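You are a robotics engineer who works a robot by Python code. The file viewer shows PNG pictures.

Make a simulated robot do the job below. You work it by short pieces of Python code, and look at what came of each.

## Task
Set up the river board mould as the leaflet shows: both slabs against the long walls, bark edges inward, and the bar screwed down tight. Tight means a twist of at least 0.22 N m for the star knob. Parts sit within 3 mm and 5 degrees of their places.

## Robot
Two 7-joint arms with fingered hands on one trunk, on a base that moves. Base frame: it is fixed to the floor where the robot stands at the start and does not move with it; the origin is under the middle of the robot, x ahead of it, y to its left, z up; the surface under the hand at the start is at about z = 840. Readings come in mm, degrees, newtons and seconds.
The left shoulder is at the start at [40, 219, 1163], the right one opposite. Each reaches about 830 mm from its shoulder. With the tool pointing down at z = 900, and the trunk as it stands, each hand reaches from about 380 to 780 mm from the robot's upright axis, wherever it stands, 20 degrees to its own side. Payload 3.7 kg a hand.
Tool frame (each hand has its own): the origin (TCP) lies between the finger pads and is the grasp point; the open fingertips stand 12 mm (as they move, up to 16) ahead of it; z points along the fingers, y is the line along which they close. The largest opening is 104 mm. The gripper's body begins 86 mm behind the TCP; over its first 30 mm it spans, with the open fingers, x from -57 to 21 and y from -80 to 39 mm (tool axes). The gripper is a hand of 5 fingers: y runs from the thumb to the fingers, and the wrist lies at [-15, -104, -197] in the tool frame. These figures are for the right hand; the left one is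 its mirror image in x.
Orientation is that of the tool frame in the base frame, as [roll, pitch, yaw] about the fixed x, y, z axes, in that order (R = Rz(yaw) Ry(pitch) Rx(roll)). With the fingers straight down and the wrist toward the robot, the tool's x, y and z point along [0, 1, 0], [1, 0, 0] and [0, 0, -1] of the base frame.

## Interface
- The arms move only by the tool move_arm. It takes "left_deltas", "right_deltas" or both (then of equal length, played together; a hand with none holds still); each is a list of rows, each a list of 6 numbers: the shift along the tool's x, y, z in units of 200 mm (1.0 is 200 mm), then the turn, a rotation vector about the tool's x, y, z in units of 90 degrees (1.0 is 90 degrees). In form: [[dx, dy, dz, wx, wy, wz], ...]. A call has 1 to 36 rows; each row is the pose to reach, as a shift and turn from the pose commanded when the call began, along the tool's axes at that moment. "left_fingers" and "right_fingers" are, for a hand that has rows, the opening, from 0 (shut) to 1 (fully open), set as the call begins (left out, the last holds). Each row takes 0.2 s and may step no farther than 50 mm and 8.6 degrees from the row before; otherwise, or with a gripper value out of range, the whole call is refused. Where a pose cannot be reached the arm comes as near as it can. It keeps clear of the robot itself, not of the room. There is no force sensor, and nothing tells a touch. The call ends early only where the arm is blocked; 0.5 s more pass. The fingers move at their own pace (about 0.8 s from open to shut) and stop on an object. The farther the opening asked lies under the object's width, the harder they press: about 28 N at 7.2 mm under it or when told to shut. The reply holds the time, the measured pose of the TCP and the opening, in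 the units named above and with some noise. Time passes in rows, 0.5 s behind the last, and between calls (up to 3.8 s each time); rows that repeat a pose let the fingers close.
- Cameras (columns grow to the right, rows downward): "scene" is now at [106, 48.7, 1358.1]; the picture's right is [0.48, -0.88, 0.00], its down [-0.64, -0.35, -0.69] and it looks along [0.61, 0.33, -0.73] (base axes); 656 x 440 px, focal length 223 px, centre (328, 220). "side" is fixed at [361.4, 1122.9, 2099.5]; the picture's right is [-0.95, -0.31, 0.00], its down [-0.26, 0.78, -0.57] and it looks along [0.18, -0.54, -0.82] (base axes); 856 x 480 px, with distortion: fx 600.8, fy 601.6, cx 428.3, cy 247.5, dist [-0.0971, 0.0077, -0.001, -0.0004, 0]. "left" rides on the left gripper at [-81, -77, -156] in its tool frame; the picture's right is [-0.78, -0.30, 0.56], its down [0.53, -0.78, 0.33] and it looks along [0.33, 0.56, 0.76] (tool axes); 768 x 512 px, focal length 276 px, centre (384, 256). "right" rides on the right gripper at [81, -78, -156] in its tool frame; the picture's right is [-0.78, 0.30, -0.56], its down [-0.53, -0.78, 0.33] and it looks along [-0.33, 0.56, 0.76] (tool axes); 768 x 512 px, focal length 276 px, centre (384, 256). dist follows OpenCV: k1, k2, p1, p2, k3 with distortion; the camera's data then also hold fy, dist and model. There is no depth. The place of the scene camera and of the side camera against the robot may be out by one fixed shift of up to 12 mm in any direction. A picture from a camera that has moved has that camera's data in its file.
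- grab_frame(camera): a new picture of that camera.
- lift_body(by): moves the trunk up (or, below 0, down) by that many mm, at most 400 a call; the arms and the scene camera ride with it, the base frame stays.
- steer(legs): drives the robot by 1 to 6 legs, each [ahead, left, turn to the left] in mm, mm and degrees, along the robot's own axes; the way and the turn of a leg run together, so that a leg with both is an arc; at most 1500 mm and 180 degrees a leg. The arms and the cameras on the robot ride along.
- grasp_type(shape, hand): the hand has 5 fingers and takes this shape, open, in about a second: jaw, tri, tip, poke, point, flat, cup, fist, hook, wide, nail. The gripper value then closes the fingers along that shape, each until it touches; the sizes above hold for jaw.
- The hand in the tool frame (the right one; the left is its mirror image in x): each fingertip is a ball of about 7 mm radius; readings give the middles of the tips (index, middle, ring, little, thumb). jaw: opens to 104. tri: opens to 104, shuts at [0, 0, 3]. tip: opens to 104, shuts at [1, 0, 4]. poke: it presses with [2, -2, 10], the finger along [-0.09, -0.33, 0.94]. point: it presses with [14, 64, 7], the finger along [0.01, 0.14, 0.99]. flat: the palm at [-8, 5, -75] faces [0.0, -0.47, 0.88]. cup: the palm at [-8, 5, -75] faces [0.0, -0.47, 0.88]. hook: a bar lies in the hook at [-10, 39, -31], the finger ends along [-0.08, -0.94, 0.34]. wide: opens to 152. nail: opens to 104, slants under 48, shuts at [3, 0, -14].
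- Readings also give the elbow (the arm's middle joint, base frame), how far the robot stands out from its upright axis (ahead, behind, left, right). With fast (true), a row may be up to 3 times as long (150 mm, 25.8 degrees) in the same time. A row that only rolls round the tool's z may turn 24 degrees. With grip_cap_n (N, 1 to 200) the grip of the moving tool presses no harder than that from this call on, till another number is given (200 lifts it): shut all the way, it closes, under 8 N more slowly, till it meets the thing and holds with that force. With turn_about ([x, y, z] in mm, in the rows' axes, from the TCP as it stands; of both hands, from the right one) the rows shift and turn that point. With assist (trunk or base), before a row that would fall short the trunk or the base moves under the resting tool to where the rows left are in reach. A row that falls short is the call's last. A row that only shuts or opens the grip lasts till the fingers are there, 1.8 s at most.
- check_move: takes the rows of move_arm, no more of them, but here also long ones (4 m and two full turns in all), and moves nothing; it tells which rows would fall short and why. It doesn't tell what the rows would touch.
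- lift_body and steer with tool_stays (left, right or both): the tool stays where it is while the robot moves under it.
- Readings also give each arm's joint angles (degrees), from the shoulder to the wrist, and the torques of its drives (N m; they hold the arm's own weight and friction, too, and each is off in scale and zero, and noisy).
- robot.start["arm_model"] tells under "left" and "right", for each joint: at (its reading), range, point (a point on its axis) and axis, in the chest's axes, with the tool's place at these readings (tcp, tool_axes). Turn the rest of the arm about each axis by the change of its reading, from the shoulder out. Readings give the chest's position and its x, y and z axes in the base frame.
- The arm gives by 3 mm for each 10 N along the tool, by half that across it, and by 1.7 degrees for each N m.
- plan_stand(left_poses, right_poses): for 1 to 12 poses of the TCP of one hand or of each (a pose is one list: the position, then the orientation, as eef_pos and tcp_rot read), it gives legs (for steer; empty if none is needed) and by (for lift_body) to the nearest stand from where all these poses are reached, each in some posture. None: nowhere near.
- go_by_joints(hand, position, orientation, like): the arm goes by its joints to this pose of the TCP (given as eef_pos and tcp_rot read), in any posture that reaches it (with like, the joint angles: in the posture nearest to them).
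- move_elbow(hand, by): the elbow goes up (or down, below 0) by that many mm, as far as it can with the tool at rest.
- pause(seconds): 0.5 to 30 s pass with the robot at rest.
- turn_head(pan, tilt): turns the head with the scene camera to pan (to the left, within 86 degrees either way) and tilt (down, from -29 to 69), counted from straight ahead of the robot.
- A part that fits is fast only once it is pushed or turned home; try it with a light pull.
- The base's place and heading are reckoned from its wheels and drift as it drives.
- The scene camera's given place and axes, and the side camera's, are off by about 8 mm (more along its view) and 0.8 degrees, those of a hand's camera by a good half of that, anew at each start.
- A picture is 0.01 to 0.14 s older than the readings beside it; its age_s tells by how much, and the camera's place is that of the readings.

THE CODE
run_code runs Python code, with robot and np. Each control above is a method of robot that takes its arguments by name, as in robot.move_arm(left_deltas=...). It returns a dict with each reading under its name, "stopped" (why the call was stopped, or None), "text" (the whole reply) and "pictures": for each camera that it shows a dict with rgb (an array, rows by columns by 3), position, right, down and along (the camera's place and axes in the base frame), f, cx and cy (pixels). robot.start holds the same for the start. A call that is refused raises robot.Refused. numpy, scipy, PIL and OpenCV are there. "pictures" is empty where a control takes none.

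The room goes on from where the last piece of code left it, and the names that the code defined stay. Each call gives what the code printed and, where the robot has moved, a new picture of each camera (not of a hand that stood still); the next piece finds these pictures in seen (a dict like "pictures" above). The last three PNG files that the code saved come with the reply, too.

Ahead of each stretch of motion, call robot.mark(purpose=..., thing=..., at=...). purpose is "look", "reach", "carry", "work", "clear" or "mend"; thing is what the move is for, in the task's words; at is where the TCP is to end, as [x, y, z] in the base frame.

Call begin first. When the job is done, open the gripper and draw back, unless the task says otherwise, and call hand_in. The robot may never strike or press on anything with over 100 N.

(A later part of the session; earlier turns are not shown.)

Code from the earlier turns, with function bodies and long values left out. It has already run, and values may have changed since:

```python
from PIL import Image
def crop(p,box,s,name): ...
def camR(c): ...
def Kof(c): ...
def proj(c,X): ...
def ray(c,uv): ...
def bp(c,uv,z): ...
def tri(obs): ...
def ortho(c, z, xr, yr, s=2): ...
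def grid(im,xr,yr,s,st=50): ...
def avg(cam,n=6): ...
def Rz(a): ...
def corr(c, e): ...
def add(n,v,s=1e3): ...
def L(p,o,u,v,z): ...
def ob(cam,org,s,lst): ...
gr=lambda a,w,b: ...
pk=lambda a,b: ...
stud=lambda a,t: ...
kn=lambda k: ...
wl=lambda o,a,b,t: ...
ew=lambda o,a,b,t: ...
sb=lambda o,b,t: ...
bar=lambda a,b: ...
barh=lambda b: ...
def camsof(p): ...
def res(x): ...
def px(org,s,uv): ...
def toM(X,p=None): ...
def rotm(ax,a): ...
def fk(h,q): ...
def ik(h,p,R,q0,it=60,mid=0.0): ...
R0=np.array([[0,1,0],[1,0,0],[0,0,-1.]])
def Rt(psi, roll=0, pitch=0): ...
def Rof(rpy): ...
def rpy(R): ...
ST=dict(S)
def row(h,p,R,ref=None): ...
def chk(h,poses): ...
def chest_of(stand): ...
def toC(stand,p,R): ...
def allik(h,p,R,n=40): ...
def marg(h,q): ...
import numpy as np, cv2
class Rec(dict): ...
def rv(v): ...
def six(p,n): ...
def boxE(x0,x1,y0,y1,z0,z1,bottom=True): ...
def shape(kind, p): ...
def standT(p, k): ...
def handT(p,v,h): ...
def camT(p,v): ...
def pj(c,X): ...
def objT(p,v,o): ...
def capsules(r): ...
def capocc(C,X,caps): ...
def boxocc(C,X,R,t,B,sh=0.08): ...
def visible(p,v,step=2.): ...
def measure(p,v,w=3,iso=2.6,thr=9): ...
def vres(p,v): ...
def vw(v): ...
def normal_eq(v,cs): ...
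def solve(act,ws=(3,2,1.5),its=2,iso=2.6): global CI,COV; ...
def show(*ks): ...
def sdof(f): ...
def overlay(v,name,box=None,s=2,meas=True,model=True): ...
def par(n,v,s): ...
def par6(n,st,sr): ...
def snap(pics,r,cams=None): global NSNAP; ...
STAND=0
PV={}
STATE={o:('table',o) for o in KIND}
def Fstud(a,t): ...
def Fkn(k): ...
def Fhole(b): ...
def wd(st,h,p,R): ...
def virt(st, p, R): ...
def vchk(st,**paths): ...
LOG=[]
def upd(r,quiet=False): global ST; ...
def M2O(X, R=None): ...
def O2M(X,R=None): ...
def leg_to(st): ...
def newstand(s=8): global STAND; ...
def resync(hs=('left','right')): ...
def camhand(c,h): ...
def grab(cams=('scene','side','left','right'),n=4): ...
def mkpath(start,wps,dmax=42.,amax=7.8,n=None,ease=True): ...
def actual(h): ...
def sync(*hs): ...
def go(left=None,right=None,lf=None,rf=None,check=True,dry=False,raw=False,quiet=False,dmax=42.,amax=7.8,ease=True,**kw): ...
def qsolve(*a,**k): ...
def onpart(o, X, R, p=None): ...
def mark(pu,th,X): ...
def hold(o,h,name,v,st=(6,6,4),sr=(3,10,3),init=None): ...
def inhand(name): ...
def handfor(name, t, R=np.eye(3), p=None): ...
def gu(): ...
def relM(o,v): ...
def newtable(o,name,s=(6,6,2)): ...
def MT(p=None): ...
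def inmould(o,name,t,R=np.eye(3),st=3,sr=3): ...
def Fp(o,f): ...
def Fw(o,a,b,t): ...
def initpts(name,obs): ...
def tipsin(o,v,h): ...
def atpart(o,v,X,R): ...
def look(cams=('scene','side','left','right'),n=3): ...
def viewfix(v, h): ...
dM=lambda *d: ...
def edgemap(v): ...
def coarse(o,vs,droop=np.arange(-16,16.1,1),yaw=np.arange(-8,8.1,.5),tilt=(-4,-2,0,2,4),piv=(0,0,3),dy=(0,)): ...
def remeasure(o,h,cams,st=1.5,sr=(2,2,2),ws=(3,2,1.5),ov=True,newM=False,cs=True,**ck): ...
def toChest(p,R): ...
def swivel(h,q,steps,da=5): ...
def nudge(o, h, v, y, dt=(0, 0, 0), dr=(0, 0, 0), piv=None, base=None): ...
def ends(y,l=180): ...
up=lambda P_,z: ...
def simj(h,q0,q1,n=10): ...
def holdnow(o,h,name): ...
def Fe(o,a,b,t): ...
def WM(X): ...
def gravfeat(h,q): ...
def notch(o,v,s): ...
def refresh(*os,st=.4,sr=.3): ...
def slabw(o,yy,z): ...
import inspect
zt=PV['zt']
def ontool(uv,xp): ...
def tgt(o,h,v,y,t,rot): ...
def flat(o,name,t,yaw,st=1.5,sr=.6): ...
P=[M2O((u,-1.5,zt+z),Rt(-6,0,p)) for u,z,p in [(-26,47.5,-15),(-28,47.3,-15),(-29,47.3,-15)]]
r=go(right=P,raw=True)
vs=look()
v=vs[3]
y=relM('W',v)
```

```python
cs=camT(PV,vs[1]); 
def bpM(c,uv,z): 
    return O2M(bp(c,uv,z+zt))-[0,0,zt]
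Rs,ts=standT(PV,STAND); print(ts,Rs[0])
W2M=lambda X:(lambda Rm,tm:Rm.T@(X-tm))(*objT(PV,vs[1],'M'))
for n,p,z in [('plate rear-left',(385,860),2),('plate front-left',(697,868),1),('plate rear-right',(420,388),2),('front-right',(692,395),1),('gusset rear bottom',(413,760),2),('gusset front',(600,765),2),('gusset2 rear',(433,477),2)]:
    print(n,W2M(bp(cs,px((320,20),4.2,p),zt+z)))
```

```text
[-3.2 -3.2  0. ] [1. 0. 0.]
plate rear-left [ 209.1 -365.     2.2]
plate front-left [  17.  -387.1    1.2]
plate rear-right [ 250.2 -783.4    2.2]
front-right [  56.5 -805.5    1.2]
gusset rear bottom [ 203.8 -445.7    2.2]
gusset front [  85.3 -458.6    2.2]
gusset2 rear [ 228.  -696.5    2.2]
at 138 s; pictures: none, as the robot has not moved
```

```python
def bpplane(c,uv,p0,n):
    o=W2M(c['position']); d=W2M(c['position']+ray(c,uv)[0])-o; return o+d*((np.array(p0)-o)@n)/(d@n)
LA0=np.array([17,-387,0.]);LA1=np.array([209,-365,0.]); LB0=np.array([56.5,-805.5,0]); ev=(LB0-LA0)/np.linalg.norm(LB0-LA0); eu=np.array([-ev[1],ev[0],0]); print(ev,eu)
top=bpplane(cs,px((320,20),4.2,(452,572)),LA0,ev); print('top left',top,'top right',bpplane(cs,px((320,20),4.2,(482,85)),LB0,ev))
for p in [(415,737),(480,612)]: print('gusset',bpplane(cs,px((320,20),4.2,p),(203.8,-445.7,0),ev))
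from scipy.spatial import cKDTree
def quad(a,b,c,d,n=40,m=40):
    s,t=np.meshgrid(np.linspace(0,1,n),np.linspace(0,1,m)); s=s.ravel()[:,None]; t=t.ravel()[:,None]
    a,b,c,d=[np.array(x,float) for x in (a,b,c,d)]; return (a*(1-s)+b*s)*(1-t)+(d*(1-s)+c*s)*t
T0=np.array([171,-368,263.]); dv=LB0-LA0
G=[quad(LA0+ev*k,np.array([204,-446,0])+ev*(k-81),np.array([204,-446,18])+ev*(k-81),LA0+(T0-LA0)*.8+ev*k) for k in (81,335)]
LEAF=np.vstack([quad(LA0,LB0,T0+dv,T0,90,70),quad(LA0+[0,0,2],LB0+[0,0,2],LA1+dv+[0,0,2],LA1+[0,0,2])]+G); LT=cKDTree(LEAF)
def handsph(h,op=55):
    s=1 if h=='left' else -1; S=[]
    for t in np.linspace(0,110,8): S.append((s*15,-104+.6*t,-197+.8*t,50 if t<35 else 40,'wrist'))
    for x in (-2,17,36):
        for yz in ((-25,-100),(0,-88),(20,-75)): S.append((s*x,yz[0],yz[1],22,'palm'))
    S.append((-s*81,-80,-162,28,'cam')); S.append((-s*45,-78,-158,14,'cam'))
    for x,dz in ((-8,0),(11,0),(29,-4),(46,-16)):
        for yz in ((op/2+7,4),(op/2+16,-12),(op/4+38,-38)): S.append((s*x,yz[0],yz[1]+dz,9 if yz[1]<0 else 7,'finger'))
    for yz,rr in (((-op/2-7,2),7),((-op/2-9,-20),9),((-op/3-20,-55),18),((-45,-85),22)): S.append((0,yz[0],yz[1],rr,'thumb'))
    return np.array([x[:4] for x in S],float),[x[4] for x in S]
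def clr(P,rad):   # P in M, z from table
    d1=LT.query(P)[0]-rad; d2=412-P[:,0]-rad; d3=P[:,2]-rad
    return d1,d2,d3
S,SN=handsph('left')
for dvv in (0,20):
  for roll in (25,30,35,40,45):
    for pitch,psi in ((0,0),(10,0),(10,-8),(15,0)):
        R=Rz(psi)@rv((0,pitch,0))@rv((-roll,0,0))@R0
        P=np.array([300.3,-586+dvv,29])+S[:,:3]@R.T; d1,d2,d3=clr(P,S[:,3]); i=d1.argmin()
        print(dvv,roll,pitch,psi,'leaf %.0f %s wall %.0f table %.0f'%(d1[i],SN[i],d2.min(),d3.min()),'wrist',P[0].round(0))
```

```text
[ 0.1 -1.   0. ] [1.  0.1 0. ]
top left [ 168.2 -372.7  259.6] top right [ 208.8 -791.1  260.4]
gusset [ 202.3 -445.8   25.4]
gusset [ 162.5 -449.6  144.2]
0 25 0 0 leaf -7 wrist wall 51 table 10 wrist [ 196. -489.  201.]
0 25 10 0 leaf 12 wrist wall 45 table 4 wrist [ 228. -489.  217.]
0 25 10 -8 leaf 25 wrist wall 38 table 4 wrist [ 242. -480.  217.]
0 25 15 0 leaf 24 wrist wall 43 table 1 wrist [ 244. -489.  222.]
0 30 0 0 leaf -3 wrist wall 51 table 8 wrist [ 196. -475.  192.]
0 30 10 0 leaf 17 wrist wall 45 table 2 wrist [ 226. -475.  208.]
0 30 10 -8 leaf 32 wrist wall 39 table 2 wrist [ 242. -465.  208.]
0 30 15 0 leaf 27 wrist wall 43 table -1 wrist [ 242. -475.  213.]
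0 35 0 0 leaf -10 wrist wall 51 table 5 wrist [ 196. -461.  182.]
0 35 10 0 leaf 21 wrist wall 46 table -0 wrist [ 224. -461.  198.]
0 35 10 -8 leaf 37 wrist wall 40 table -0 wrist [ 243. -451.  198.]
0 35 15 0 leaf 31 wrist wall 43 table -3 wrist [ 239. -461.  203.]
0 40 0 0 leaf -15 wrist wall 51 table 2 wrist [ 196. -448.  170.]
0 40 10 0 leaf 15 wrist wall 46 table -4 wrist [ 222. -448.  186.]
0 40 10 -8 leaf 35 wrist wall 40 table -4 wrist [ 242. -438.  186.]
0 40 15 0 leaf 30 wrist wall 44 table -7 wrist [ 236. -448.  192.]
0 45 0 0 leaf -15 wrist wall 51 table -2 wrist [ 196. -436.  158.]
0 45 10 0 leaf 11 wrist wall 46 table -8 wrist [ 220. -436.  174.]
0 45 10 -8 leaf 34 wrist wall 41 table -8 wrist [ 242. -426.  174.]
0 45 15 0 leaf 25 wrist wall 44 table -10 wrist [ 233. -436.  180.]
20 25 0 0 leaf -5 wrist wall 51 table 10 wrist [ 196. -469.  201.]
20 25 10 0 leaf 14 wrist wall 45 table 4 wrist [ 228. -469.  217.]
20 25 10 -8 leaf 27 wrist wall 38 table 4 wrist [ 242. -460.  217.]
20 25 15 0 leaf 25 wrist wall 43 table 1 wrist [ 244. -469.  222.]
20 30 0 0 leaf -8 wrist wall 51 table 8 wrist [ 196. -455.  192.]
20 30 10 0 leaf 18 wrist wall 45 table 2 wrist [ 226. -455.  208.]
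20 30 10 -8 leaf 33 wrist wall 39 table 2 wrist [ 242. -445.  208.]
20 30 15 0 leaf 29 wrist wall 43 table -1 wrist [ 242. -455.  213.]
20 35 0 0 leaf -10 wrist wall 51 table 5 wrist [ 196. -441.  182.]
20 35 10 0 leaf 21 wrist wall 46 table -0 wrist [ 224. -441.  198.]
20 35 10 -8 leaf 40 wrist wall 40 table -0 wrist [ 243. -431.  198.]
20 35 15 0 leaf 33 wrist wall 43 table -3 wrist [ 239. -441.  203.]
20 40 0 0 leaf -8 wrist wall 51 table 2 wrist [ 196. -428.  170.]
20 40 10 0 leaf 19 wrist wall 46 table -4 wrist [ 222. -428.  186.]
20 40 10 -8 leaf 40 wrist wall 40 table -4 wrist [ 242. -418.  186.]
20 40 15 0 leaf 33 wrist wall 44 table -7 wrist [ 236. -428.  192.]
20 45 0 0 leaf -4 wrist wall 51 table -2 wrist [ 196. -416.  158.]
20 45 10 0 leaf 19 wrist wall 46 table -8 wrist [ 220. -416.  174.]
20 45 10 -8 leaf 40 wrist wall 41 table -8 wrist [ 242. -406.  174.]
20 45 15 0 leaf 31 wrist wall 44 table -10 wrist [ 233. -416.  180.]
at 138 s; pictures: none, as the robot has not moved
```

```python
ZC=1229.
def armsph(h,q,st,op=55):
    p,R,pts,axs=fk(h,q); c,Rc=chest_of(st); f=lambda X:X@Rc.T+c-[0,0,zt]
    S,SN=handsph(h,op); P=[f(p+S[:,:3]@R.T)]; rad=[S[:,3]]; N=list(SN)
    t=np.linspace(0,1,12)[:,None]
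    P.append(f(pts[4]*(1-t)+pts[5]*t)); rad.append(np.full(12,45.)); N+=['fore']*12
    P.append(f(pts[3]*(1-t)+pts[4]*t)); rad.append(np.full(12,60.)); N+=['elbow']*12
    P.append(f(pts[1]*(1-t)+pts[3]*t)); rad.append(np.full(12,58.)); N+=['upper']*12
    return np.vstack(P),np.concatenate(rad),N
def armclr(h,q,st,op=55):
    P,rad,N=armsph(h,q,st,op); d1,d2,d3=clr(P,rad); i=d1.argmin(); k=[j for j,n in enumerate(N) if n in('fore','elbow','upper')]
    return d1[i],N[i],d2.min(),d3[k].min()
def family(h,st,p,R,q0,da=12,n=14):
    pc,Rc=toC(st,p,R); q,e=ik(h,pc,Rc,q0,it=100,mid=.2)
    if e>.5: return []
    out=[q]
    for sg in (1,-1):
        qq=q
        for k in range(n):
            qq,el,e=swivel(h,qq,1,sg*da)[0]
            if e>.5 or marg(h,qq).min()<3: break
            out=out+[qq] if sg>0 else [qq]+out
    return out
Rg=lambda roll,pitch,psi:Rz(psi)@rv((0,pitch,0))@rv((-roll,0,0))@R0
q0=np.array([80,40,-100,70,0,-60,90.])
import time,itertools; t0=time.time()
for dvv,roll,pitch,psi in [(0,30,5,-8),(0,35,5,-10),(0,40,5,-10),(0,40,8,-15),(50,30,0,-5),(100,25,0,0),(100,30,0,-5)]:
    p=np.array([300.3,-586+dvv,zt+29]); R=Rg(roll,pitch,psi); res=[]
    for st in [(-400,-175,-45,ZC),(-400,-275,-45,ZC),(-360,-250,-45,ZC),(-360,-350,-45,ZC),(-380,-250,-60,ZC),(-380,-250,-60,ZC-100)]:
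        F=family('left',st,p,R,q0)
        if F:
            C=[armclr('left',q,st) for q in F]; i=int(np.argmax([c[0] for c in C])); res.append('%s wd%.0f: best %.0f %s (worst %.0f, n%d) elbow z %.0f'%(st,wd(st,'left',p,R),C[i][0],C[i][1],min(c[0] for c in C),len(F),fk('left',F[i])[2][3][2]+st[3]-zt))
        else: res.append('%s wd%.0f: none'%(st,wd(st,'left',p,R)))
    print(dvv,roll,pitch,psi); print('   '+'\n   '.join(res))
print(time.time()-t0)
```

```text
0 30 5 -8
   (-400, -175, -45, 1229.0) wd637: none
   (-400, -275, -45, 1229.0) wd577: best -27 fore (worst -44, n19) elbow z 248
   (-360, -250, -45, 1229.0) wd562: best -10 fore (worst -43, n18) elbow z 257
   (-360, -350, -45, 1229.0) wd508: best -6 fore (worst -43, n16) elbow z 230
   (-380, -250, -60, 1229.0) wd528: best -4 fore (worst -45, n18) elbow z 242
   (-380, -250, -60, 1129.0) wd501: best 15 fore (worst -58, n17) elbow z 136
0 35 5 -10
   (-400, -175, -45, 1229.0) wd634: none
   (-400, -275, -45, 1229.0) wd577: best -13 fore (worst -43, n19) elbow z 247
   (-360, -250, -45, 1229.0) wd560: best 2 fore (worst -43, n19) elbow z 233
   (-360, -350, -45, 1229.0) wd509: best 5 fore (worst -43, n17) elbow z 231
   (-380, -250, -60, 1229.0) wd527: best 8 fore (worst -43, n18) elbow z 243
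   (-380, -250, -60, 1129.0) wd498: best 25 fore (worst -52, n17) elbow z 133
0 40 5 -10
   (-400, -175, -45, 1229.0) wd631: none
   (-400, -275, -45, 1229.0) wd575: best -3 fore (worst -43, n20) elbow z 245
   (-360, -250, -45, 1229.0) wd558: best 13 fore (worst -42, n19) elbow z 229
   (-360, -350, -45, 1229.0) wd509: best 14 fore (worst -42, n18) elbow z 229
   (-380, -250, -60, 1229.0) wd526: best 17 fore (worst -43, n18) elbow z 240
   (-380, -250, -60, 1129.0) wd495: best 26 wrist (worst -54, n17) elbow z 241
0 40 8 -15
   (-400, -175, -45, 1229.0) wd643: none
   (-400, -275, -45, 1229.0) wd589: best 1 fore (worst -43, n18) elbow z 264
   (-360, -250, -45, 1229.0) wd570: best 20 fore (worst -44, n19) elbow z 240
   (-360, -350, -45, 1229.0) wd523: best 22 fore (worst -42, n18) elbow z 248
   (-380, -250, -60, 1229.0) wd539: best 25 fore (worst -43, n18) elbow z 230
   (-380, -250, -60, 1129.0) wd510: best 41 thumb (worst -54, n17) elbow z 174
50 30 0 -5
   (-400, -175, -45, 1229.0) wd595: best -15 fore (worst -43, n20) elbow z 265
   (-400, -275, -45, 1229.0) wd539: best -6 fore (worst -42, n19) elbow z 232
   (-360, -250, -45, 1229.0) wd522: best 3 fore (worst -42, n16) elbow z 219
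   (-360, -350, -45, 1229.0) wd473: best 1 fore (worst -42, n16) elbow z 224
   (-380, -250, -60, 1229.0) wd490: best 4 fore (worst -44, n17) elbow z 236
   (-380, -250, -60, 1129.0) wd459: best 12 wrist (worst -43, n17) elbow z 158
100 25 0 0
   (-400, -175, -45, 1229.0) wd569: best -6 fore (worst -43, n19) elbow z 259
   (-400, -275, -45, 1229.0) wd515: best -4 fore (worst -44, n17) elbow z 230
   (-360, -250, -45, 1229.0) wd496: best 0 fore (worst -42, n15) elbow z 218
   (-360, -350, -45, 1229.0) wd451: best -2 fore (worst -43, n15) elbow z 229
   (-380, -250, -60, 1229.0) wd466: best 0 fore (worst -44, n17) elbow z 240
   (-380, -250, -60, 1129.0) wd436: best 1 wrist (worst -45, n16) elbow z 259
100 30 0 -5
   (-400, -175, -45, 1229.0) wd566: best 16 fore (worst -27, n19) elbow z 237
   (-400, -275, -45, 1229.0) wd516: best 16 fore (worst -43, n18) elbow z 234
   (-360, -250, -45, 1229.0) wd496: best 17 wrist (worst -28, n15) elbow z 289
   (-360, -350, -45, 1229.0) wd455: best 17 wrist (worst -42, n16) elbow z 277
   (-380, -250, -60, 1229.0) wd468: best 17 wrist (worst -42, n16) elbow z 329
   (-380, -250, -60, 1129.0) wd435: best 17 wrist (worst -43, n16) elbow z 263
6.367934226989746
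at 138 s; pictures: none, as the robot has not moved
```

```python
def swang(h,q):
    _,_,pts,_=fk(h,q); ax=pts[5]-pts[1]; ax/=np.linalg.norm(ax); rad=pts[3]-pts[1]; rad-=ax*(ax@rad); upv=np.array([0,0,1.])-ax*ax[2]; upv/=np.linalg.norm(upv); out=np.cross(upv,ax)*(1 if h=='left' else -1)
    return np.degrees(np.arctan2(rad@upv,rad@out))
print(type(LOG),len(LOG),LOG[0].keys() if isinstance(LOG[0],dict) else type(LOG[0]))
last=None
for L in LOG:
    try:
        s=[]
        for h in('left','right'):
            q=np.array(L[h+'_joint angles']); pts=fk(h,q)[2]; s.append('%s wd%.0f sw%.0f j5 %.0f j6 %.0f j7 %.0f'%(h[0],np.linalg.norm(pts[5]-pts[1]),swang(h,q),q[4],q[5],q[6]))
        k=[round(swang(h,np.array(L[h+'_joint angles']))/6) for h in('left','right')]
        if k!=last: print(L['time_s'],s)
        last=k
    except Exception as e: print(e); break
for dvv,roll,pitch,psi in [(105,30,5,-5),(105,35,5,-8),(110,35,8,-10)]:
    p=np.array([300.3,-586+dvv,zt+29]); R=Rg(roll,pitch,psi); print(dvv,roll,pitch,psi)
    for st in [(-380,-150,-45,ZC),(-380,-200,-40,ZC),(-350,-150,-35,ZC),(-390,-170,-55,ZC)]:
        F=family('left',st,p,R,q0); print('  ',st,'wd%.0f'%wd(st,'left',p,R),[(round(swang('left',q)),round(armclr('left',q,st)[0])) for q in F[::2]])
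```

```text
<class 'list'> 72 dict_keys(['stopped', 'text', 'time_s', 'left_eef_pos', 'left_tcp_rot', 'left_opening', 'left_shape', 'left_fingertips', 'left_joint angles', 'left_joint torques', 'left_elbow', 'right_eef_pos', 'right_tcp_rot', 'right_opening', 'right_shape', 'right_fingertips', 'right_joint angles', 'right_joint torques', 'right_elbow', 'trunk travel left (down, up)', 'robot x, y, heading', 'stands out', 'chest position', 'chest axes', 'head pan, tilt'])
3.7 ['l wd421 sw-9 j5 101 j6 -80 j7 17', 'r wd436 sw11 j5 -101 j6 100 j7 -90']
8.7 ['l wd420 sw-9 j5 101 j6 -80 j7 17', 'r wd530 sw23 j5 -97 j6 101 j7 -42']
16.6 ['l wd422 sw-9 j5 101 j6 -80 j7 17', 'r wd312 sw21 j5 -119 j6 85 j7 -56']
20.2 ['l wd421 sw-9 j5 101 j6 -79 j7 17', 'r wd453 sw11 j5 -84 j6 116 j7 5']
28.9 ['l wd419 sw-9 j5 100 j6 -80 j7 17', 'r wd387 sw12 j5 -98 j6 38 j7 -170']
36.0 ['l wd420 sw-9 j5 101 j6 -80 j7 17', 'r wd425 sw12 j5 -130 j6 65 j7 -87']
54.0 ['l wd493 sw11 j5 62 j6 -63 j7 68', 'r wd260 sw11 j5 -131 j6 64 j7 -104']
70.7 ['l wd574 sw18 j5 74 j6 -44 j7 48', 'r wd259 sw10 j5 -130 j6 64 j7 -105']
74.4 ['l wd572 sw23 j5 54 j6 -26 j7 64', 'r wd260 sw10 j5 -131 j6 64 j7 -104']
79.8 ['l wd368 sw7 j5 120 j6 -56 j7 -64', 'r wd261 sw11 j5 -131 j6 63 j7 -104']
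82.1 ['l wd375 sw9 j5 119 j6 -53 j7 -65', 'r wd261 sw11 j5 -131 j6 63 j7 -104']
87.0 ['l wd379 sw6 j5 117 j6 -57 j7 -56', 'r wd365 sw14 j5 -126 j6 38 j7 -135']
88.2 ['l wd379 sw6 j5 117 j6 -57 j7 -56', 'r wd378 sw20 j5 -135 j6 32 j7 -127']
93.8 ['l wd377 sw6 j5 118 j6 -57 j7 -56', 'r wd429 sw22 j5 -90 j6 104 j7 -12']
102.9 ['l wd483 sw13 j5 49 j6 -61 j7 84', 'r wd227 sw8 j5 -140 j6 56 j7 -120']
116.5 ['l wd263 sw9 j5 22 j6 -92 j7 117', 'r wd229 sw9 j5 -140 j6 56 j7 -119']
118.8 ['l wd300 sw12 j5 21 j6 -84 j7 114', 'r wd229 sw9 j5 -140 j6 56 j7 -119']
122.7 ['l wd304 sw2 j5 64 j6 -57 j7 37', 'r wd277 sw17 j5 -164 j6 47 j7 -106']
127.8 ['l wd301 sw2 j5 64 j6 -57 j7 38', 'r wd370 sw-9 j5 -143 j6 98 j7 -79']
134.1 ['l wd301 sw1 j5 64 j6 -58 j7 38', 'r wd396 sw-1 j5 -165 j6 101 j7 -67']
137.6 ['l wd301 sw1 j5 64 j6 -58 j7 38', 'r wd380 sw-6 j5 -164 j6 104 j7 -67']
105 30 5 -5
   (-380, -150, -45, 1229.0) wd571 [(-173, -20), (-149, -13), (-126, -1), (-102, 10), (-78, 18), (-54, 23), (-29, 25), (-5, 24), (19, 21), (43, 16)]
   (-380, -200, -40, 1229.0) wd560 [(-148, -19), (-125, -7), (-101, 7), (-77, 17), (-53, 22), (-28, 24), (-4, 24), (20, 20), (44, 14)]
   (-350, -150, -35, 1229.0) wd585 [(-131, 2), (-107, 10), (-83, 17), (-59, 21), (-35, 24), (-11, 24), (13, 21), (37, 17)]
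   (-390, -170, -55, 1229.0) wd534 [(-166, -33), (-142, -21), (-119, -5), (-95, 11), (-71, 21), (-46, 25), (-22, 25), (3, 25), (27, 21)]
105 35 5 -8
   (-380, -150, -45, 1229.0) wd570 [(-171, -2), (-147, 6), (-123, 18), (-99, 30), (-75, 38), (-51, 40), (-27, 40), (-3, 40), (21, 40), (46, 35)]
   (-380, -200, -40, 1229.0) wd560 [(-170, -11), (-146, -1), (-122, 13), (-98, 27), (-74, 36), (-50, 40), (-26, 40), (-2, 40), (23, 39), (47, 33)]
   (-350, -150, -35, 1229.0) wd583 [(-141, 15), (-117, 25), (-93, 34), (-69, 39), (-45, 40), (-21, 40), (3, 40), (27, 39), (50, 34)]
   (-390, -170, -55, 1229.0) wd534 [(-164, -18), (-140, -4), (-116, 15), (-92, 31), (-68, 40), (-44, 40), (-19, 40), (6, 40), (30, 40)]
110 35 8 -10
   (-380, -150, -45, 1229.0) wd575 [(-171, 4), (-147, 14), (-123, 27), (-99, 39), (-75, 47), (-51, 49), (-27, 49), (-3, 49), (21, 49), (44, 44)]
   (-380, -200, -40, 1229.0) wd566 [(-169, -5), (-146, 6), (-122, 21), (-98, 36), (-74, 46), (-50, 49), (-25, 49), (-1, 49), (23, 48), (44, 42)]
   (-350, -150, -35, 1229.0) wd587 [(-142, 24), (-118, 34), (-94, 42), (-70, 48), (-46, 49), (-22, 49), (2, 49), (26, 48), (48, 43)]
   (-390, -170, -55, 1229.0) wd540 [(-162, -11), (-138, 3), (-115, 23), (-91, 41), (-67, 49), (-42, 49), (-17, 49), (7, 49), (32, 49)]
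at 138 s; pictures: none, as the robot has not moved
```

```python
def atsw(h,st,p,R,q0,sw):
    pc,Rc=toC(st,p,R); q,e=ik(h,pc,Rc,q0,it=100,mid=.2)
    if e>.5: return None
    sg=None
    for k in range(25):
        d=sw-swang(h,q)
        if abs(d)<1.5: return q
        da=np.clip(d,-12,12)
        if sg is None:
            q1=swivel(h,q,1,2)[0][0]; sg=np.sign(swang(h,q1)-swang(h,q))
        q,el,e=swivel(h,q,1,sg*da)[0]
        if e>.5: return None
    return None
t0=time.time()
for dvv,roll,pitch,psi in [(0,30,8,-8),(0,35,5,-8),(0,35,8,-12),(0,40,5,-10)]:
    p=np.array([300.3,-586+dvv,zt+29]); R=Rg(roll,pitch,psi); res=[]
    for u,vv,hd,z in itertools.product((-390,-350,-310),(-200,-280,-360),(-45,-65),(ZC,ZC-120)):
        st=(u,vv,hd,z); w=wd(st,'left',p,R)
        if w>595: continue
        Q=[atsw('left',st,p,R,q0,s) for s in (0,25)]
        if any(q is None for q in Q): continue
        C=[armclr('left',q,st) for q in Q]; res.append((round(min(c[0] for c in C)),st,round(w),[round(c[0]) for c in C],Q[0].round(0).tolist()))
    res.sort(key=lambda a:-a[0]); print(dvv,roll,pitch,psi)
    for a in res[:4]: print('  ',a)
print(time.time()-t0)
```

```text
0 30 8 -8
   (20, (-310, -200, -65, 1109.0), 467, [28, 20], [77.0, 63.0, -84.0, 88.0, 53.0, -58.0, 105.0])
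   (19, (-310, -280, -65, 1229.0), 450, [22, 19], [37.0, 68.0, -56.0, 93.0, 37.0, -48.0, 108.0])
   (17, (-310, -200, -65, 1229.0), 498, [21, 17], [58.0, 56.0, -76.0, 79.0, 41.0, -47.0, 109.0])
   (15, (-310, -360, -65, 1229.0), 413, [15, 16], [-3.0, 73.0, -17.0, 103.0, 36.0, -46.0, 103.0])
0 35 5 -8
   (22, (-310, -200, -65, 1109.0), 453, [22, 22], [71.0, 65.0, -79.0, 92.0, 45.0, -54.0, 111.0])
   (17, (-310, -280, -65, 1229.0), 443, [22, 17], [30.0, 68.0, -51.0, 95.0, 28.0, -43.0, 116.0])
   (15, (-310, -200, -65, 1229.0), 489, [22, 15], [53.0, 58.0, -73.0, 82.0, 31.0, -43.0, 117.0])
   (13, (-310, -280, -45, 1109.0), 470, [22, 13], [79.0, 47.0, -88.0, 87.0, 49.0, -50.0, 105.0])
0 35 8 -12
   (33, (-310, -200, -65, 1109.0), 464, [40, 33], [73.0, 65.0, -80.0, 89.0, 53.0, -50.0, 103.0])
   (28, (-310, -280, -65, 1229.0), 453, [33, 28], [32.0, 69.0, -52.0, 92.0, 38.0, -39.0, 106.0])
   (27, (-310, -200, -65, 1229.0), 497, [34, 27], [54.0, 58.0, -72.0, 79.0, 41.0, -39.0, 107.0])
   (23, (-310, -360, -65, 1229.0), 419, [26, 23], [-11.0, 71.0, -9.0, 101.0, 39.0, -37.0, 98.0])
0 40 5 -10
   (26, (-310, -200, -65, 1109.0), 450, [26, 26], [69.0, 67.0, -79.0, 93.0, 43.0, -47.0, 114.0])
   (26, (-310, -280, -45, 1109.0), 468, [26, 26], [77.0, 49.0, -88.0, 88.0, 48.0, -44.0, 106.0])
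   (26, (-310, -280, -65, 1229.0), 445, [26, 26], [24.0, 68.0, -46.0, 94.0, 26.0, -36.0, 118.0])
   (25, (-310, -200, -45, 1109.0), 519, [26, 25], [80.0, 34.0, -90.0, 71.0, 51.0, -42.0, 104.0])
10.052445411682129
at 138 s; pictures: none, as the robot has not moved
```

```python
tipsL=lambda w:np.array([[-6,w/2+7,4],[11,w/2+7,4],[28,w/2+7,0],[42,w/2+9,-12],[0,-w/2-7,3]])
for roll,pitch,psi in [(25,5,-8),(25,8,-10),(30,5,-8),(30,3,-10),(33,5,-8)]:
    R=Rg(roll,pitch,psi); p=np.array([300.6,-478,zt+30]); st=(-370,-140,-40,ZC); Q=[atsw('left',st,p,R,q0,s) for s in (0,25)]
    print(roll,pitch,psi,'wd %.0f'%wd(st,'left',p,R),[(round(armclr('left',q,st)[0]),armclr('left',q,st)[1]) if q is not None else None for q in Q],'tips z',(tipsL(30)@R.T)[:,2]+30,'v',(tipsL(30)@R.T)[:,1]-478)
for st in [(-370,-140,-40,ZC),(-380,-170,-42,ZC),(-360,-190,-35,ZC)]:
    print(st); q=q0
    for n,p,R in [('pinch',(300.6,-478,30),Rg(30,5,-8)),('drag end',(258,-160,30),Rg(30,5,-8)),('centre',(258,-268,28),Rt(0)),('lift',(240,-230,130),Rt(-15)),('above',(0,0,125),Rt(-90)),('place',(0,0,83),Rt(-90)),('K2',(350.7,-212,14),Rt(-20)),('K2',(350.7,-212,14),Rt(-60))]:
        p=np.array(p)+[0,0,zt]; q1=atsw('left',st,p,R,q,12)
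        if q1 is None: print('  ',n,'none wd %.0f'%wd(st,'left',p,R)); continue
        q=q1; print('  ',n,'wd %.0f'%wd(st,'left',p,R),q.round(0),[x if isinstance(x,str) else round(x) for x in armclr('left',q,st)])
```

```text
25 5 -8 wd 593 [(16, 'fore'), (13, 'fore')] tips z [27.  19.8 16.3 21.1 29.2] v [-488.1 -472.8 -455.8 -438.5 -476.2]
25 8 -10 wd 601 [(21, 'fore'), (17, 'fore')] tips z [25.9 18.7 15.2 19.9 30.4] v [-488.8 -473.4 -456.5 -439.5 -475.4]
30 5 -8 wd 588 [(30, 'fore'), (26, 'fore')] tips z [27.6 19.2 14.1 17.3 29.3] v [-488.2 -473.5 -456.9 -439.2 -476.4]
30 3 -10 wd 586 [(32, 'wrist'), (29, 'fore')] tips z [28.4 19.9 14.9 18.2 28.6] v [-488.9 -474.3 -457.8 -440.3 -475.6]
33 5 -8 wd 585 [(37, 'wrist'), (35, 'fore')] tips z [28.  18.8 12.9 15.1 29.4] v [-488.2 -474.  -457.6 -439.8 -476.5]
(-370, -140, -40, 1229.0)
   pinch wd 588 [  75.   19. -102.   40.   71.  -30.   81.] [28, 'fore', 40, 157]
   drag end wd 430 [ 47.  77. -75.  98.  48. -27.  87.] [203, 'finger', 83, 157]
   centre wd 466 [  79.   45. -105.   88.   43.  -70.  101.] [20, 'cam', 93, 180]
   lift wd 398 [  97.   60. -110.  106.   51.  -67.   84.] [62, 'cam', 101, 282]
   above wd 249 [  84.  128. -104.  140.  107.  -48.  -52.] [322, 'finger', 347, 277]
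   place wd 263 [  92.  127. -118.  137.   99.  -46.  -52.] [320, 'finger', 347, 235]
   K2 wd 519 [ 73.  53. -97.  72.  52. -42.  61.] [127, 'cam', -12, 166]
   K2 wd 555 [ 71.  53. -94.  57. 108. -33. -27.] [185, 'finger', -13, 166]
(-380, -170, -42, 1229.0)
   pinch wd 571 [  75.   29. -101.   50.   65.  -30.   86.] [29, 'fore', 40, 157]
   drag end wd 433 [ 15.  80. -41.  97.  56. -25.  76.] [203, 'finger', 83, 157]
   centre wd 452 [  77.   54. -102.   92.   41.  -69.   99.] [20, 'cam', 94, 180]
   lift wd 387 [ 100.   68. -114.  109.   51.  -64.   81.] [62, 'cam', 101, 282]
   above wd 270 [  85.  135. -104.  135.  113.  -53.  -62.] [322, 'finger', 347, 277]
   place wd 283 [  91.  134. -116.  133.  106.  -50.  -63.] [320, 'finger', 347, 235]
   K2 wd 513 [ 70.  60. -94.  73.  53. -41.  57.] [127, 'cam', -12, 166]
   K2 wd 553 [ 68.  59. -90.  58. 111. -34. -33.] [185, 'finger', -13, 166]
(-360, -190, -35, 1229.0)
   pinch wd 569 [  76.   22. -103.   51.   65.  -30.   87.] [30, 'fore', 40, 157]
   drag end wd 431 [ 46.  77. -74.  98.  55. -25.  77.] [203, 'finger', 83, 157]
   centre wd 450 [  79.   47. -106.   93.   41.  -69.  100.] [20, 'cam', 93, 180]
   lift wd 385 [  98.   61. -111.  110.   51.  -65.   81.] [62, 'cam', 101, 282]
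   above wd 268 [  84.  128. -104.  136.  113.  -53.  -62.] [322, 'finger', 347, 277]
   place wd 281 [  92.  127. -117.  133.  106.  -50.  -63.] [320, 'finger', 347, 235]
   K2 wd 511 [ 73.  54. -98.  74.  52. -41.  58.] [127, 'cam', -12, 166]
   K2 wd 551 [ 71.  53. -94.  59. 111. -34. -32.] [185, 'finger', -13, 166]
at 138 s; pictures: none, as the robot has not moved
```

```python
RP=[M2O((-19,-2,zt+50),Rt(-6,0,-15)),M2O((-12,-4,zt+85),Rt(-6,0,-11)),M2O((-12,-50,zt+125),Rt(-5,0,-5)),M2O((-35,-222,zt+140),Rt(0))]
go(right=RP,dry=True)
mark('clear','walnut slab',RP[-1][0])
r=go(right=RP)
refresh('A','B','E1','E2',st=.5,sr=.5); flat('W','Wm6_',(-80.1,1,PV['bh']+.3),0); flat('O','Om6_',(80.6,0,PV['bh']+.3),180)
vs=look(); solve(vs); v=vs[3]
for o in ('W','O','A','B','E1','E2'): relM(o,v)
```

```text
9 rows: every row is in reach
t 140.6 stopped None
right 9 rows; at M [ -34.  -219.7  982.8] off cmd (M axes) [1.04, 2.32, 0.83] [-0.0, 0.25, -0.06] open 0.0 q [88.6, 48.3, -100.4, 137.6, -136.3, 79.3, -92.7] tau [12.5, -1.67, 5.78, 0.73, -0.82, 0.29, 0.09]
Traceback (most recent call last):
  File "code103", line 6, in <module>
    vs=look(); solve(vs); v=vs[3]
               ~~~~~^^^^
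ValueError: too many values to unpack (expected 3)
at 141 s; pictures: scene, right, side
```

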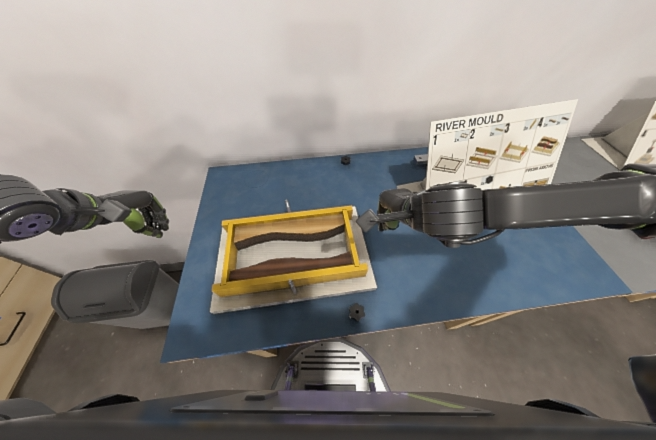

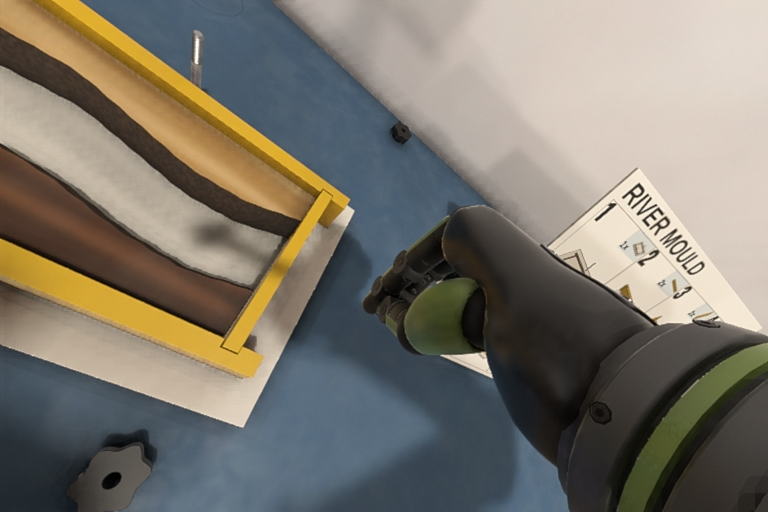

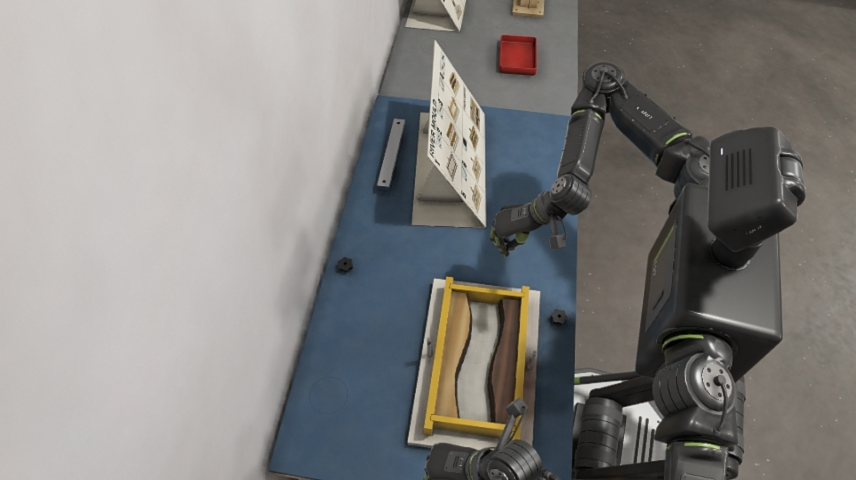

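```python
import traceback,dis
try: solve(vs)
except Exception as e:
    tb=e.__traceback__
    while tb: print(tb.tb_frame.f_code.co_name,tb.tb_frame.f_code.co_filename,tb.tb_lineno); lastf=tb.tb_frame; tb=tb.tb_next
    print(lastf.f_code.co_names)
def names(c): 
    s=set(c.co_names)
    for k in c.co_consts:
        if hasattr(k,'co_names'): s|=names(k)
    return s
mine={'quad','G','S','SN','LT','LEAF','clr','family','top','dv','ev','eu','T0','Rg','q0','F','C','Q','flat','tgt','ontool','cs','bpM','W2M','bpplane','handsph','armsph','armclr','swang','atsw','tipsL','ZC','L','last','P','R','p','st','res','t0','w','s','k','c','g','u','vv','hd','z','n','q','a','i','e','f','h','o','v','y','r','X','nm','pts','roll','pitch','psi','time','itertools','Xa','Qa','WP','LP','RP','Rp','Rq','Rs','ts','d1','d2','d3','yb','yW'}
for n_,f_ in list(globals().items()):
    if callable(f_) and hasattr(f_,'__code__') and f_.__code__.co_filename.startswith(('code','<')):
        gl={i_.argval for c_ in [f_.__code__]+[k_ for k_ in f_.__code__.co_consts if hasattr(k_,'co_names')] for i_ in dis.get_instructions(c_) if i_.opname=='LOAD_GLOBAL'}
        if gl&mine and n_ not in mine: print(n_,f_.__code__.co_filename,gl&mine)
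```

```text
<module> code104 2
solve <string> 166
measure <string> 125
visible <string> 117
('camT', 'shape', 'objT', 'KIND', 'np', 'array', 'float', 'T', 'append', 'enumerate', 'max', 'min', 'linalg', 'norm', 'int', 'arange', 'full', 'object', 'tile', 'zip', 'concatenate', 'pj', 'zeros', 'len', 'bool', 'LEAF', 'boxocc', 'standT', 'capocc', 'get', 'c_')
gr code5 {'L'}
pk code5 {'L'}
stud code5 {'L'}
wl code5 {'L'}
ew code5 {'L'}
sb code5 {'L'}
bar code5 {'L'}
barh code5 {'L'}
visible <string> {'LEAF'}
at 141 s; pictures: none, as the robot has not moved
```

```python
LEAFP=LEAF
ins=list(dis.get_instructions(visible)); 
for j,i_ in enumerate(ins):
    if i_.argval=='LEAF': print([ (k_.opname,k_.argval) for k_ in ins[j-4:j+40]])
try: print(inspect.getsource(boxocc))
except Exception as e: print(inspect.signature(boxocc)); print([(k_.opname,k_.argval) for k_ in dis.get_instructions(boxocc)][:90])
```

```text
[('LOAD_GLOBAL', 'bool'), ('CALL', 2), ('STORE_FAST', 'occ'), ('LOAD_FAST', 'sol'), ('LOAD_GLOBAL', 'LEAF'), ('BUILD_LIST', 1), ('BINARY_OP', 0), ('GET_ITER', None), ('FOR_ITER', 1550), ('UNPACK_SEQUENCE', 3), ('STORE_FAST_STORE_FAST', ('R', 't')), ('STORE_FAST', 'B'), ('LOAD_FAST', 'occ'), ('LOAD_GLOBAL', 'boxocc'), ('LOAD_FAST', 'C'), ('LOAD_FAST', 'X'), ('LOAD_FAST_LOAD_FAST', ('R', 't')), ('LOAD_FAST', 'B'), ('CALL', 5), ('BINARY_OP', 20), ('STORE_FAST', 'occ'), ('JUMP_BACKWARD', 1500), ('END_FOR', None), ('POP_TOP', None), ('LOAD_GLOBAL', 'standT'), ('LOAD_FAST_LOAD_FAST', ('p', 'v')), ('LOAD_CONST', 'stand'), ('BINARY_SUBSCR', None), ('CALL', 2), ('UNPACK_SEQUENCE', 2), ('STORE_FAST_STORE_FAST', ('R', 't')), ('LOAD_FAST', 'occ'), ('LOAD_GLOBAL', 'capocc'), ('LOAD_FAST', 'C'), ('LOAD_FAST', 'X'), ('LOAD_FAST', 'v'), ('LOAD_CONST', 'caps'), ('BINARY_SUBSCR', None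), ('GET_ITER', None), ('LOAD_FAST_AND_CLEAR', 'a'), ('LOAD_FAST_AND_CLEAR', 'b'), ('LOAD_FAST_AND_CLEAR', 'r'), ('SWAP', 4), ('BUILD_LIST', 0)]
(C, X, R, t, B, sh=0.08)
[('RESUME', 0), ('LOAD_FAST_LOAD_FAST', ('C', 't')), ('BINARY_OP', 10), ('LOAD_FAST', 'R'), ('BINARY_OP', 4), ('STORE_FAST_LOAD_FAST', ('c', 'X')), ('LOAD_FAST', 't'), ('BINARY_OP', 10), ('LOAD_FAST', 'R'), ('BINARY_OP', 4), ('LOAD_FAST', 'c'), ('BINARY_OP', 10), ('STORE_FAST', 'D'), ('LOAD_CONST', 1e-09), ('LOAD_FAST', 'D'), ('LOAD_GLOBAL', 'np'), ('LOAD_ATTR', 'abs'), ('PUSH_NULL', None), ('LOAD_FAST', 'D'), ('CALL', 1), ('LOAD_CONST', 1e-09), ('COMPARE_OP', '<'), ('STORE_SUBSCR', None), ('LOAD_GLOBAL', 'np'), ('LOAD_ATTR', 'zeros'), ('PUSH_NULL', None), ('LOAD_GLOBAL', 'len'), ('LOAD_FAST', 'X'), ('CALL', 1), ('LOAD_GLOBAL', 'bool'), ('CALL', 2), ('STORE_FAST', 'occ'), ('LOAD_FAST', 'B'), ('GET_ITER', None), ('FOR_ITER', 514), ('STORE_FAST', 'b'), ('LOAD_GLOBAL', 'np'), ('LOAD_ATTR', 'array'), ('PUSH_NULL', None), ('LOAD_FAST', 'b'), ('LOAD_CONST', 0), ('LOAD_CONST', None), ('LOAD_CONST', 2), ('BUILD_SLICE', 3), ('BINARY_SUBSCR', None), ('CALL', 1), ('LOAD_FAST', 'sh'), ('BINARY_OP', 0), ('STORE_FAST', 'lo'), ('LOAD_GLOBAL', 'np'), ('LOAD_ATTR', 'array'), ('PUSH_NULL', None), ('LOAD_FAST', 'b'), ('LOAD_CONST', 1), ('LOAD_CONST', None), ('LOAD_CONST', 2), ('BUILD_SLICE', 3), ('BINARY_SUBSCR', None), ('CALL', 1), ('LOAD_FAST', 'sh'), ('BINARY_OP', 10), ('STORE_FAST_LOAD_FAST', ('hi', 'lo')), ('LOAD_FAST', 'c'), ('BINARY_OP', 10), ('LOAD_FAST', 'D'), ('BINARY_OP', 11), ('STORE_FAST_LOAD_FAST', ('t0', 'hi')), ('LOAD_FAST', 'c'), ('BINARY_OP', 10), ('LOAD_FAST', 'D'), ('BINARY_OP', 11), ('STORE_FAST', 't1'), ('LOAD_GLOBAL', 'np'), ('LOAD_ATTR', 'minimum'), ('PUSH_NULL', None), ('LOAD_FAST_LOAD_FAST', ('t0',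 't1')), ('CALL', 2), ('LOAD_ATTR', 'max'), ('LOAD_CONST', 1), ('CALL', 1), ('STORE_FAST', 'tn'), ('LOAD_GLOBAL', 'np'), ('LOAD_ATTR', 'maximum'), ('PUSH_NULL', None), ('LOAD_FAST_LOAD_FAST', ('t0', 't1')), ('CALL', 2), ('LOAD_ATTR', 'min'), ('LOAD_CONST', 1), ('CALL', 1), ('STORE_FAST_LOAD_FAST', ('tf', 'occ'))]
at 141 s; pictures: none, as the robot has not moved
```

```python
Rm_,tm_=MT(); ax_=np.array([168.2,-372.7,260])-LA0; ln_=np.linalg.norm(ax_); ax_/=ln_; ay_=ev-ax_*(ax_@ev); ay_/=np.linalg.norm(ay_)
LEAF=(Rm_@np.c_[ax_,ay_,np.cross(ax_,ay_)],Rm_@(LA0+[0,0,zt])+tm_,[[-2,ln_+5,-5,426,-4,4]])
solve(vs); v=vs[3]
for o in ('W','O','A','B','E1','E2'): relM(o,v)
crop(seen['right'],(40,410,190,512),7,'b.png'); crop(seen['right'],(170,20,230,110),9,'c.png'); crop(seen['right'],(380,110,425,155),14,'d.png')
```

```text
view 211 scene 604 med|r| 0.10 {'A': '120:0.10', 'B': '111:0.09', 'BAR': '11:0.07', 'E1': '47:0.11', 'E2': '14:0.05', 'M': '125:0.13', 'O': '120:0.08', 'W': '56:0.12'}
  view 212 side 751 med|r| 0.08 {'A': '55:0.10', 'B': '160:0.07', 'BAR': '49:0.03', 'E1': '56:0.08', 'E2': '65:0.08', 'M': '203:0.08', 'O': '77:0.09', 'W': '86:0.19'}
  view 213 left 920 med|r| 0.11 {'A': '113:0.19', 'B': '216:0.07', 'E1': '172:0.09', 'M': '143:0.07', 'O': '161:0.20', 'W': '115:0.48'}
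  view 214 right 1165 med|r| 0.11 {'A': '177:0.07', 'B': '240:0.06', 'E2': '149:0.10', 'M': '278:0.16', 'O': '218:0.21', 'W': '103:0.28'}
W in mould: [-79.92, 0.83, 21.53, 0.05, -0.59, -0.02] sd [0.12, 0.16, 0.24, 0.09, 0.16, 0.04]
O in mould: [80.93, -0.68, 21.9, 0.01, -0.14, 0.01] sd [0.11, 0.19, 0.21, 0.08, 0.09, 0.05]
A in mould: [-88.79, 0.41, 13.8, -0.0, 0.52, -0.01] sd [0.21, 0.16, 0.37, 0.09, 0.23, 0.03]
B in mould: [89.1, 0.75, 14.26, -0.0, -0.7, 0.01] sd [0.36, 0.17, 0.28, 0.08, 0.37, 0.06]
E1 in mould: [-1.26, 157.24, 14.23, 0.81, 0.08, 0.04] sd [0.27, 0.35, 0.34, 0.36, 0.32, 0.11]
E2 in mould: [-0.34, -154.58, 14.69, 1.21, -0.04, 0.14] sd [0.5, 0.35, 0.38, 0.37, 0.4, 0.13]
at 141 s; pictures: b.png, c.png, d.png
```

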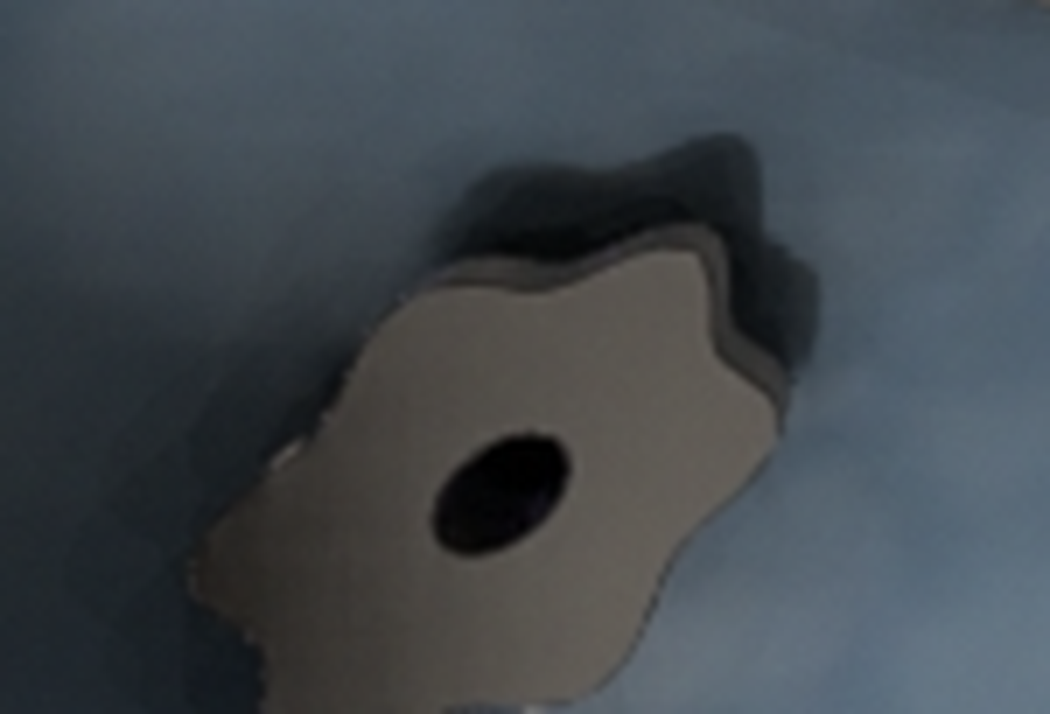

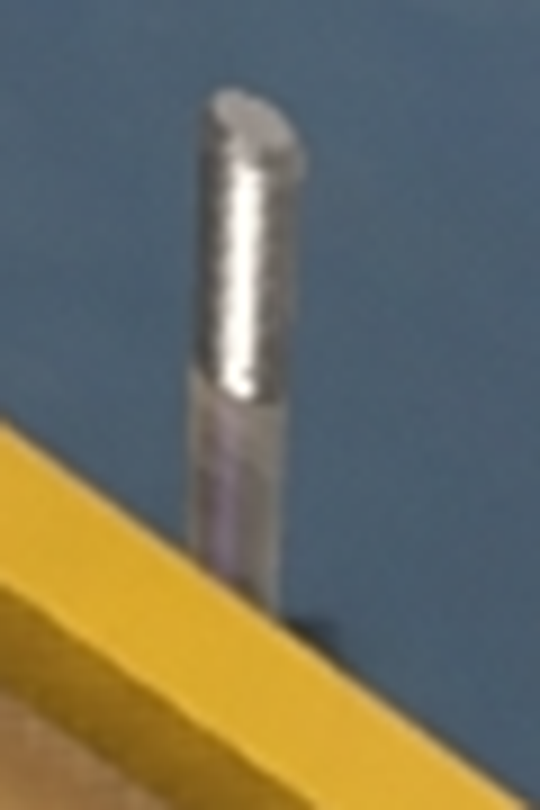

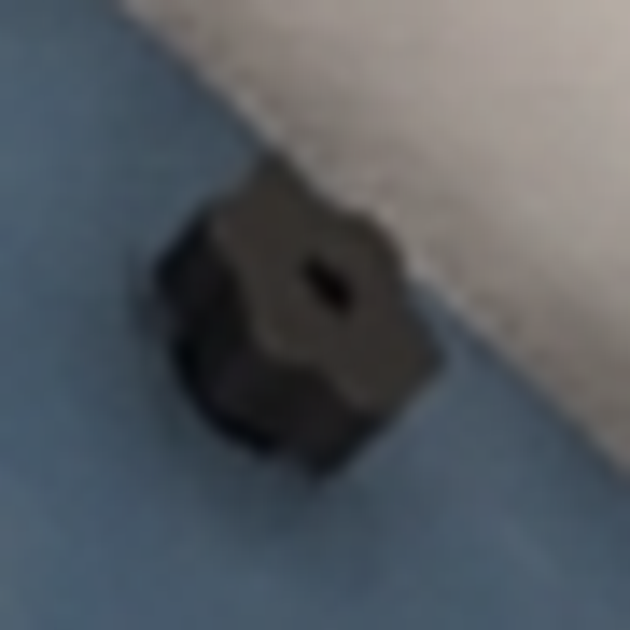

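```python
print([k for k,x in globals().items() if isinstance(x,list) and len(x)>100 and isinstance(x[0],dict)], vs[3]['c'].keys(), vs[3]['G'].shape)
VL=[x for k,x in globals().items() if isinstance(x,list) and len(x)>100 and isinstance(x[0],dict) and 'cam' in x[0]][0]
def rect(v,cM,half=10,res=.08,o='M',ex=(1,0,0),ey=(0,1,0)):
    # picture warped onto a plane through cM (frame of o); image up = ex, image left = ey
    Ro,to=objT(PV,v,o); n=int(2*half/res); a=(half-(np.arange(n)+.5)*res); A,B=np.meshgrid(a,a,indexing='ij')
    X=(np.array(cM,float)+A.reshape(-1,1)*np.array(ex,float)+B.reshape(-1,1)*np.array(ey,float))@Ro.T+to
    uv=pj(camT(PV,v),X); uv=uv[0] if isinstance(uv,tuple) else uv
    im=v['c']['rgb'] if 'rgb' in v['c'] else v['G']
    return cv2.remap(np.asarray(im,np.float32),uv[:,0].reshape(n,n).astype(np.float32),uv[:,1].reshape(n,n).astype(np.float32),cv2.INTER_CUBIC)
def sheet(ims,name,labels=None,rad=(),half=10,cols=5,norm=True):
    out=[]
    for j,im in enumerate(ims):
        if im.ndim==2: im=np.dstack([im]*3)
        if norm: lo,hi=np.percentile(im,[1,99.5]); im=(im-lo)/(hi-lo+1e-6)*255
        im=np.ascontiguousarray(np.clip(im,0,255).astype(np.uint8)); n=im.shape[0]
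        for r_ in rad:
            for an in np.radians(np.arange(0,360,10)): cv2.circle(im,(int(round(n/2-.5+r_/half*n/2*np.cos(an))),int(round(n/2-.5+r_/half*n/2*np.sin(an)))),1,(0,255,255),-1)
        cv2.drawMarker(im,(n//2,n//2),(255,0,0),cv2.MARKER_CROSS,8,1)
        if labels: cv2.putText(im,str(labels[j]),(3,14),0,.5,(255,255,0),1)
        out.append(im)
    while len(out)%cols: out.append(out[0]*0)
    Image.fromarray(np.vstack([np.hstack(out[j:j+cols]) for j in range(0,len(out),cols)])).save(name)
byid={w['id']:w for w in VL}
zs=PV['bh']+PV['sh']; print(zs,PV['su'])
ids=[166,186,190,194,206,210,211,212]
sheet([rect(byid[j],(-PV['su'],0,zs)) for j in ids],'b.png',ids,rad=(4,),cols=4)
ids=[162,166,186,190,194,206,214,211,212,208]
sheet([rect(byid[j],(PV['su'],0,zs)) for j in ids],'c.png',ids,rad=(4,),cols=5)
```

```text
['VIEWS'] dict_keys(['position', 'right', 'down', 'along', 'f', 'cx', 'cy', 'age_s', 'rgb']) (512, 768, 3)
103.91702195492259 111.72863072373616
at 141 s; pictures: b.png, c.png
```

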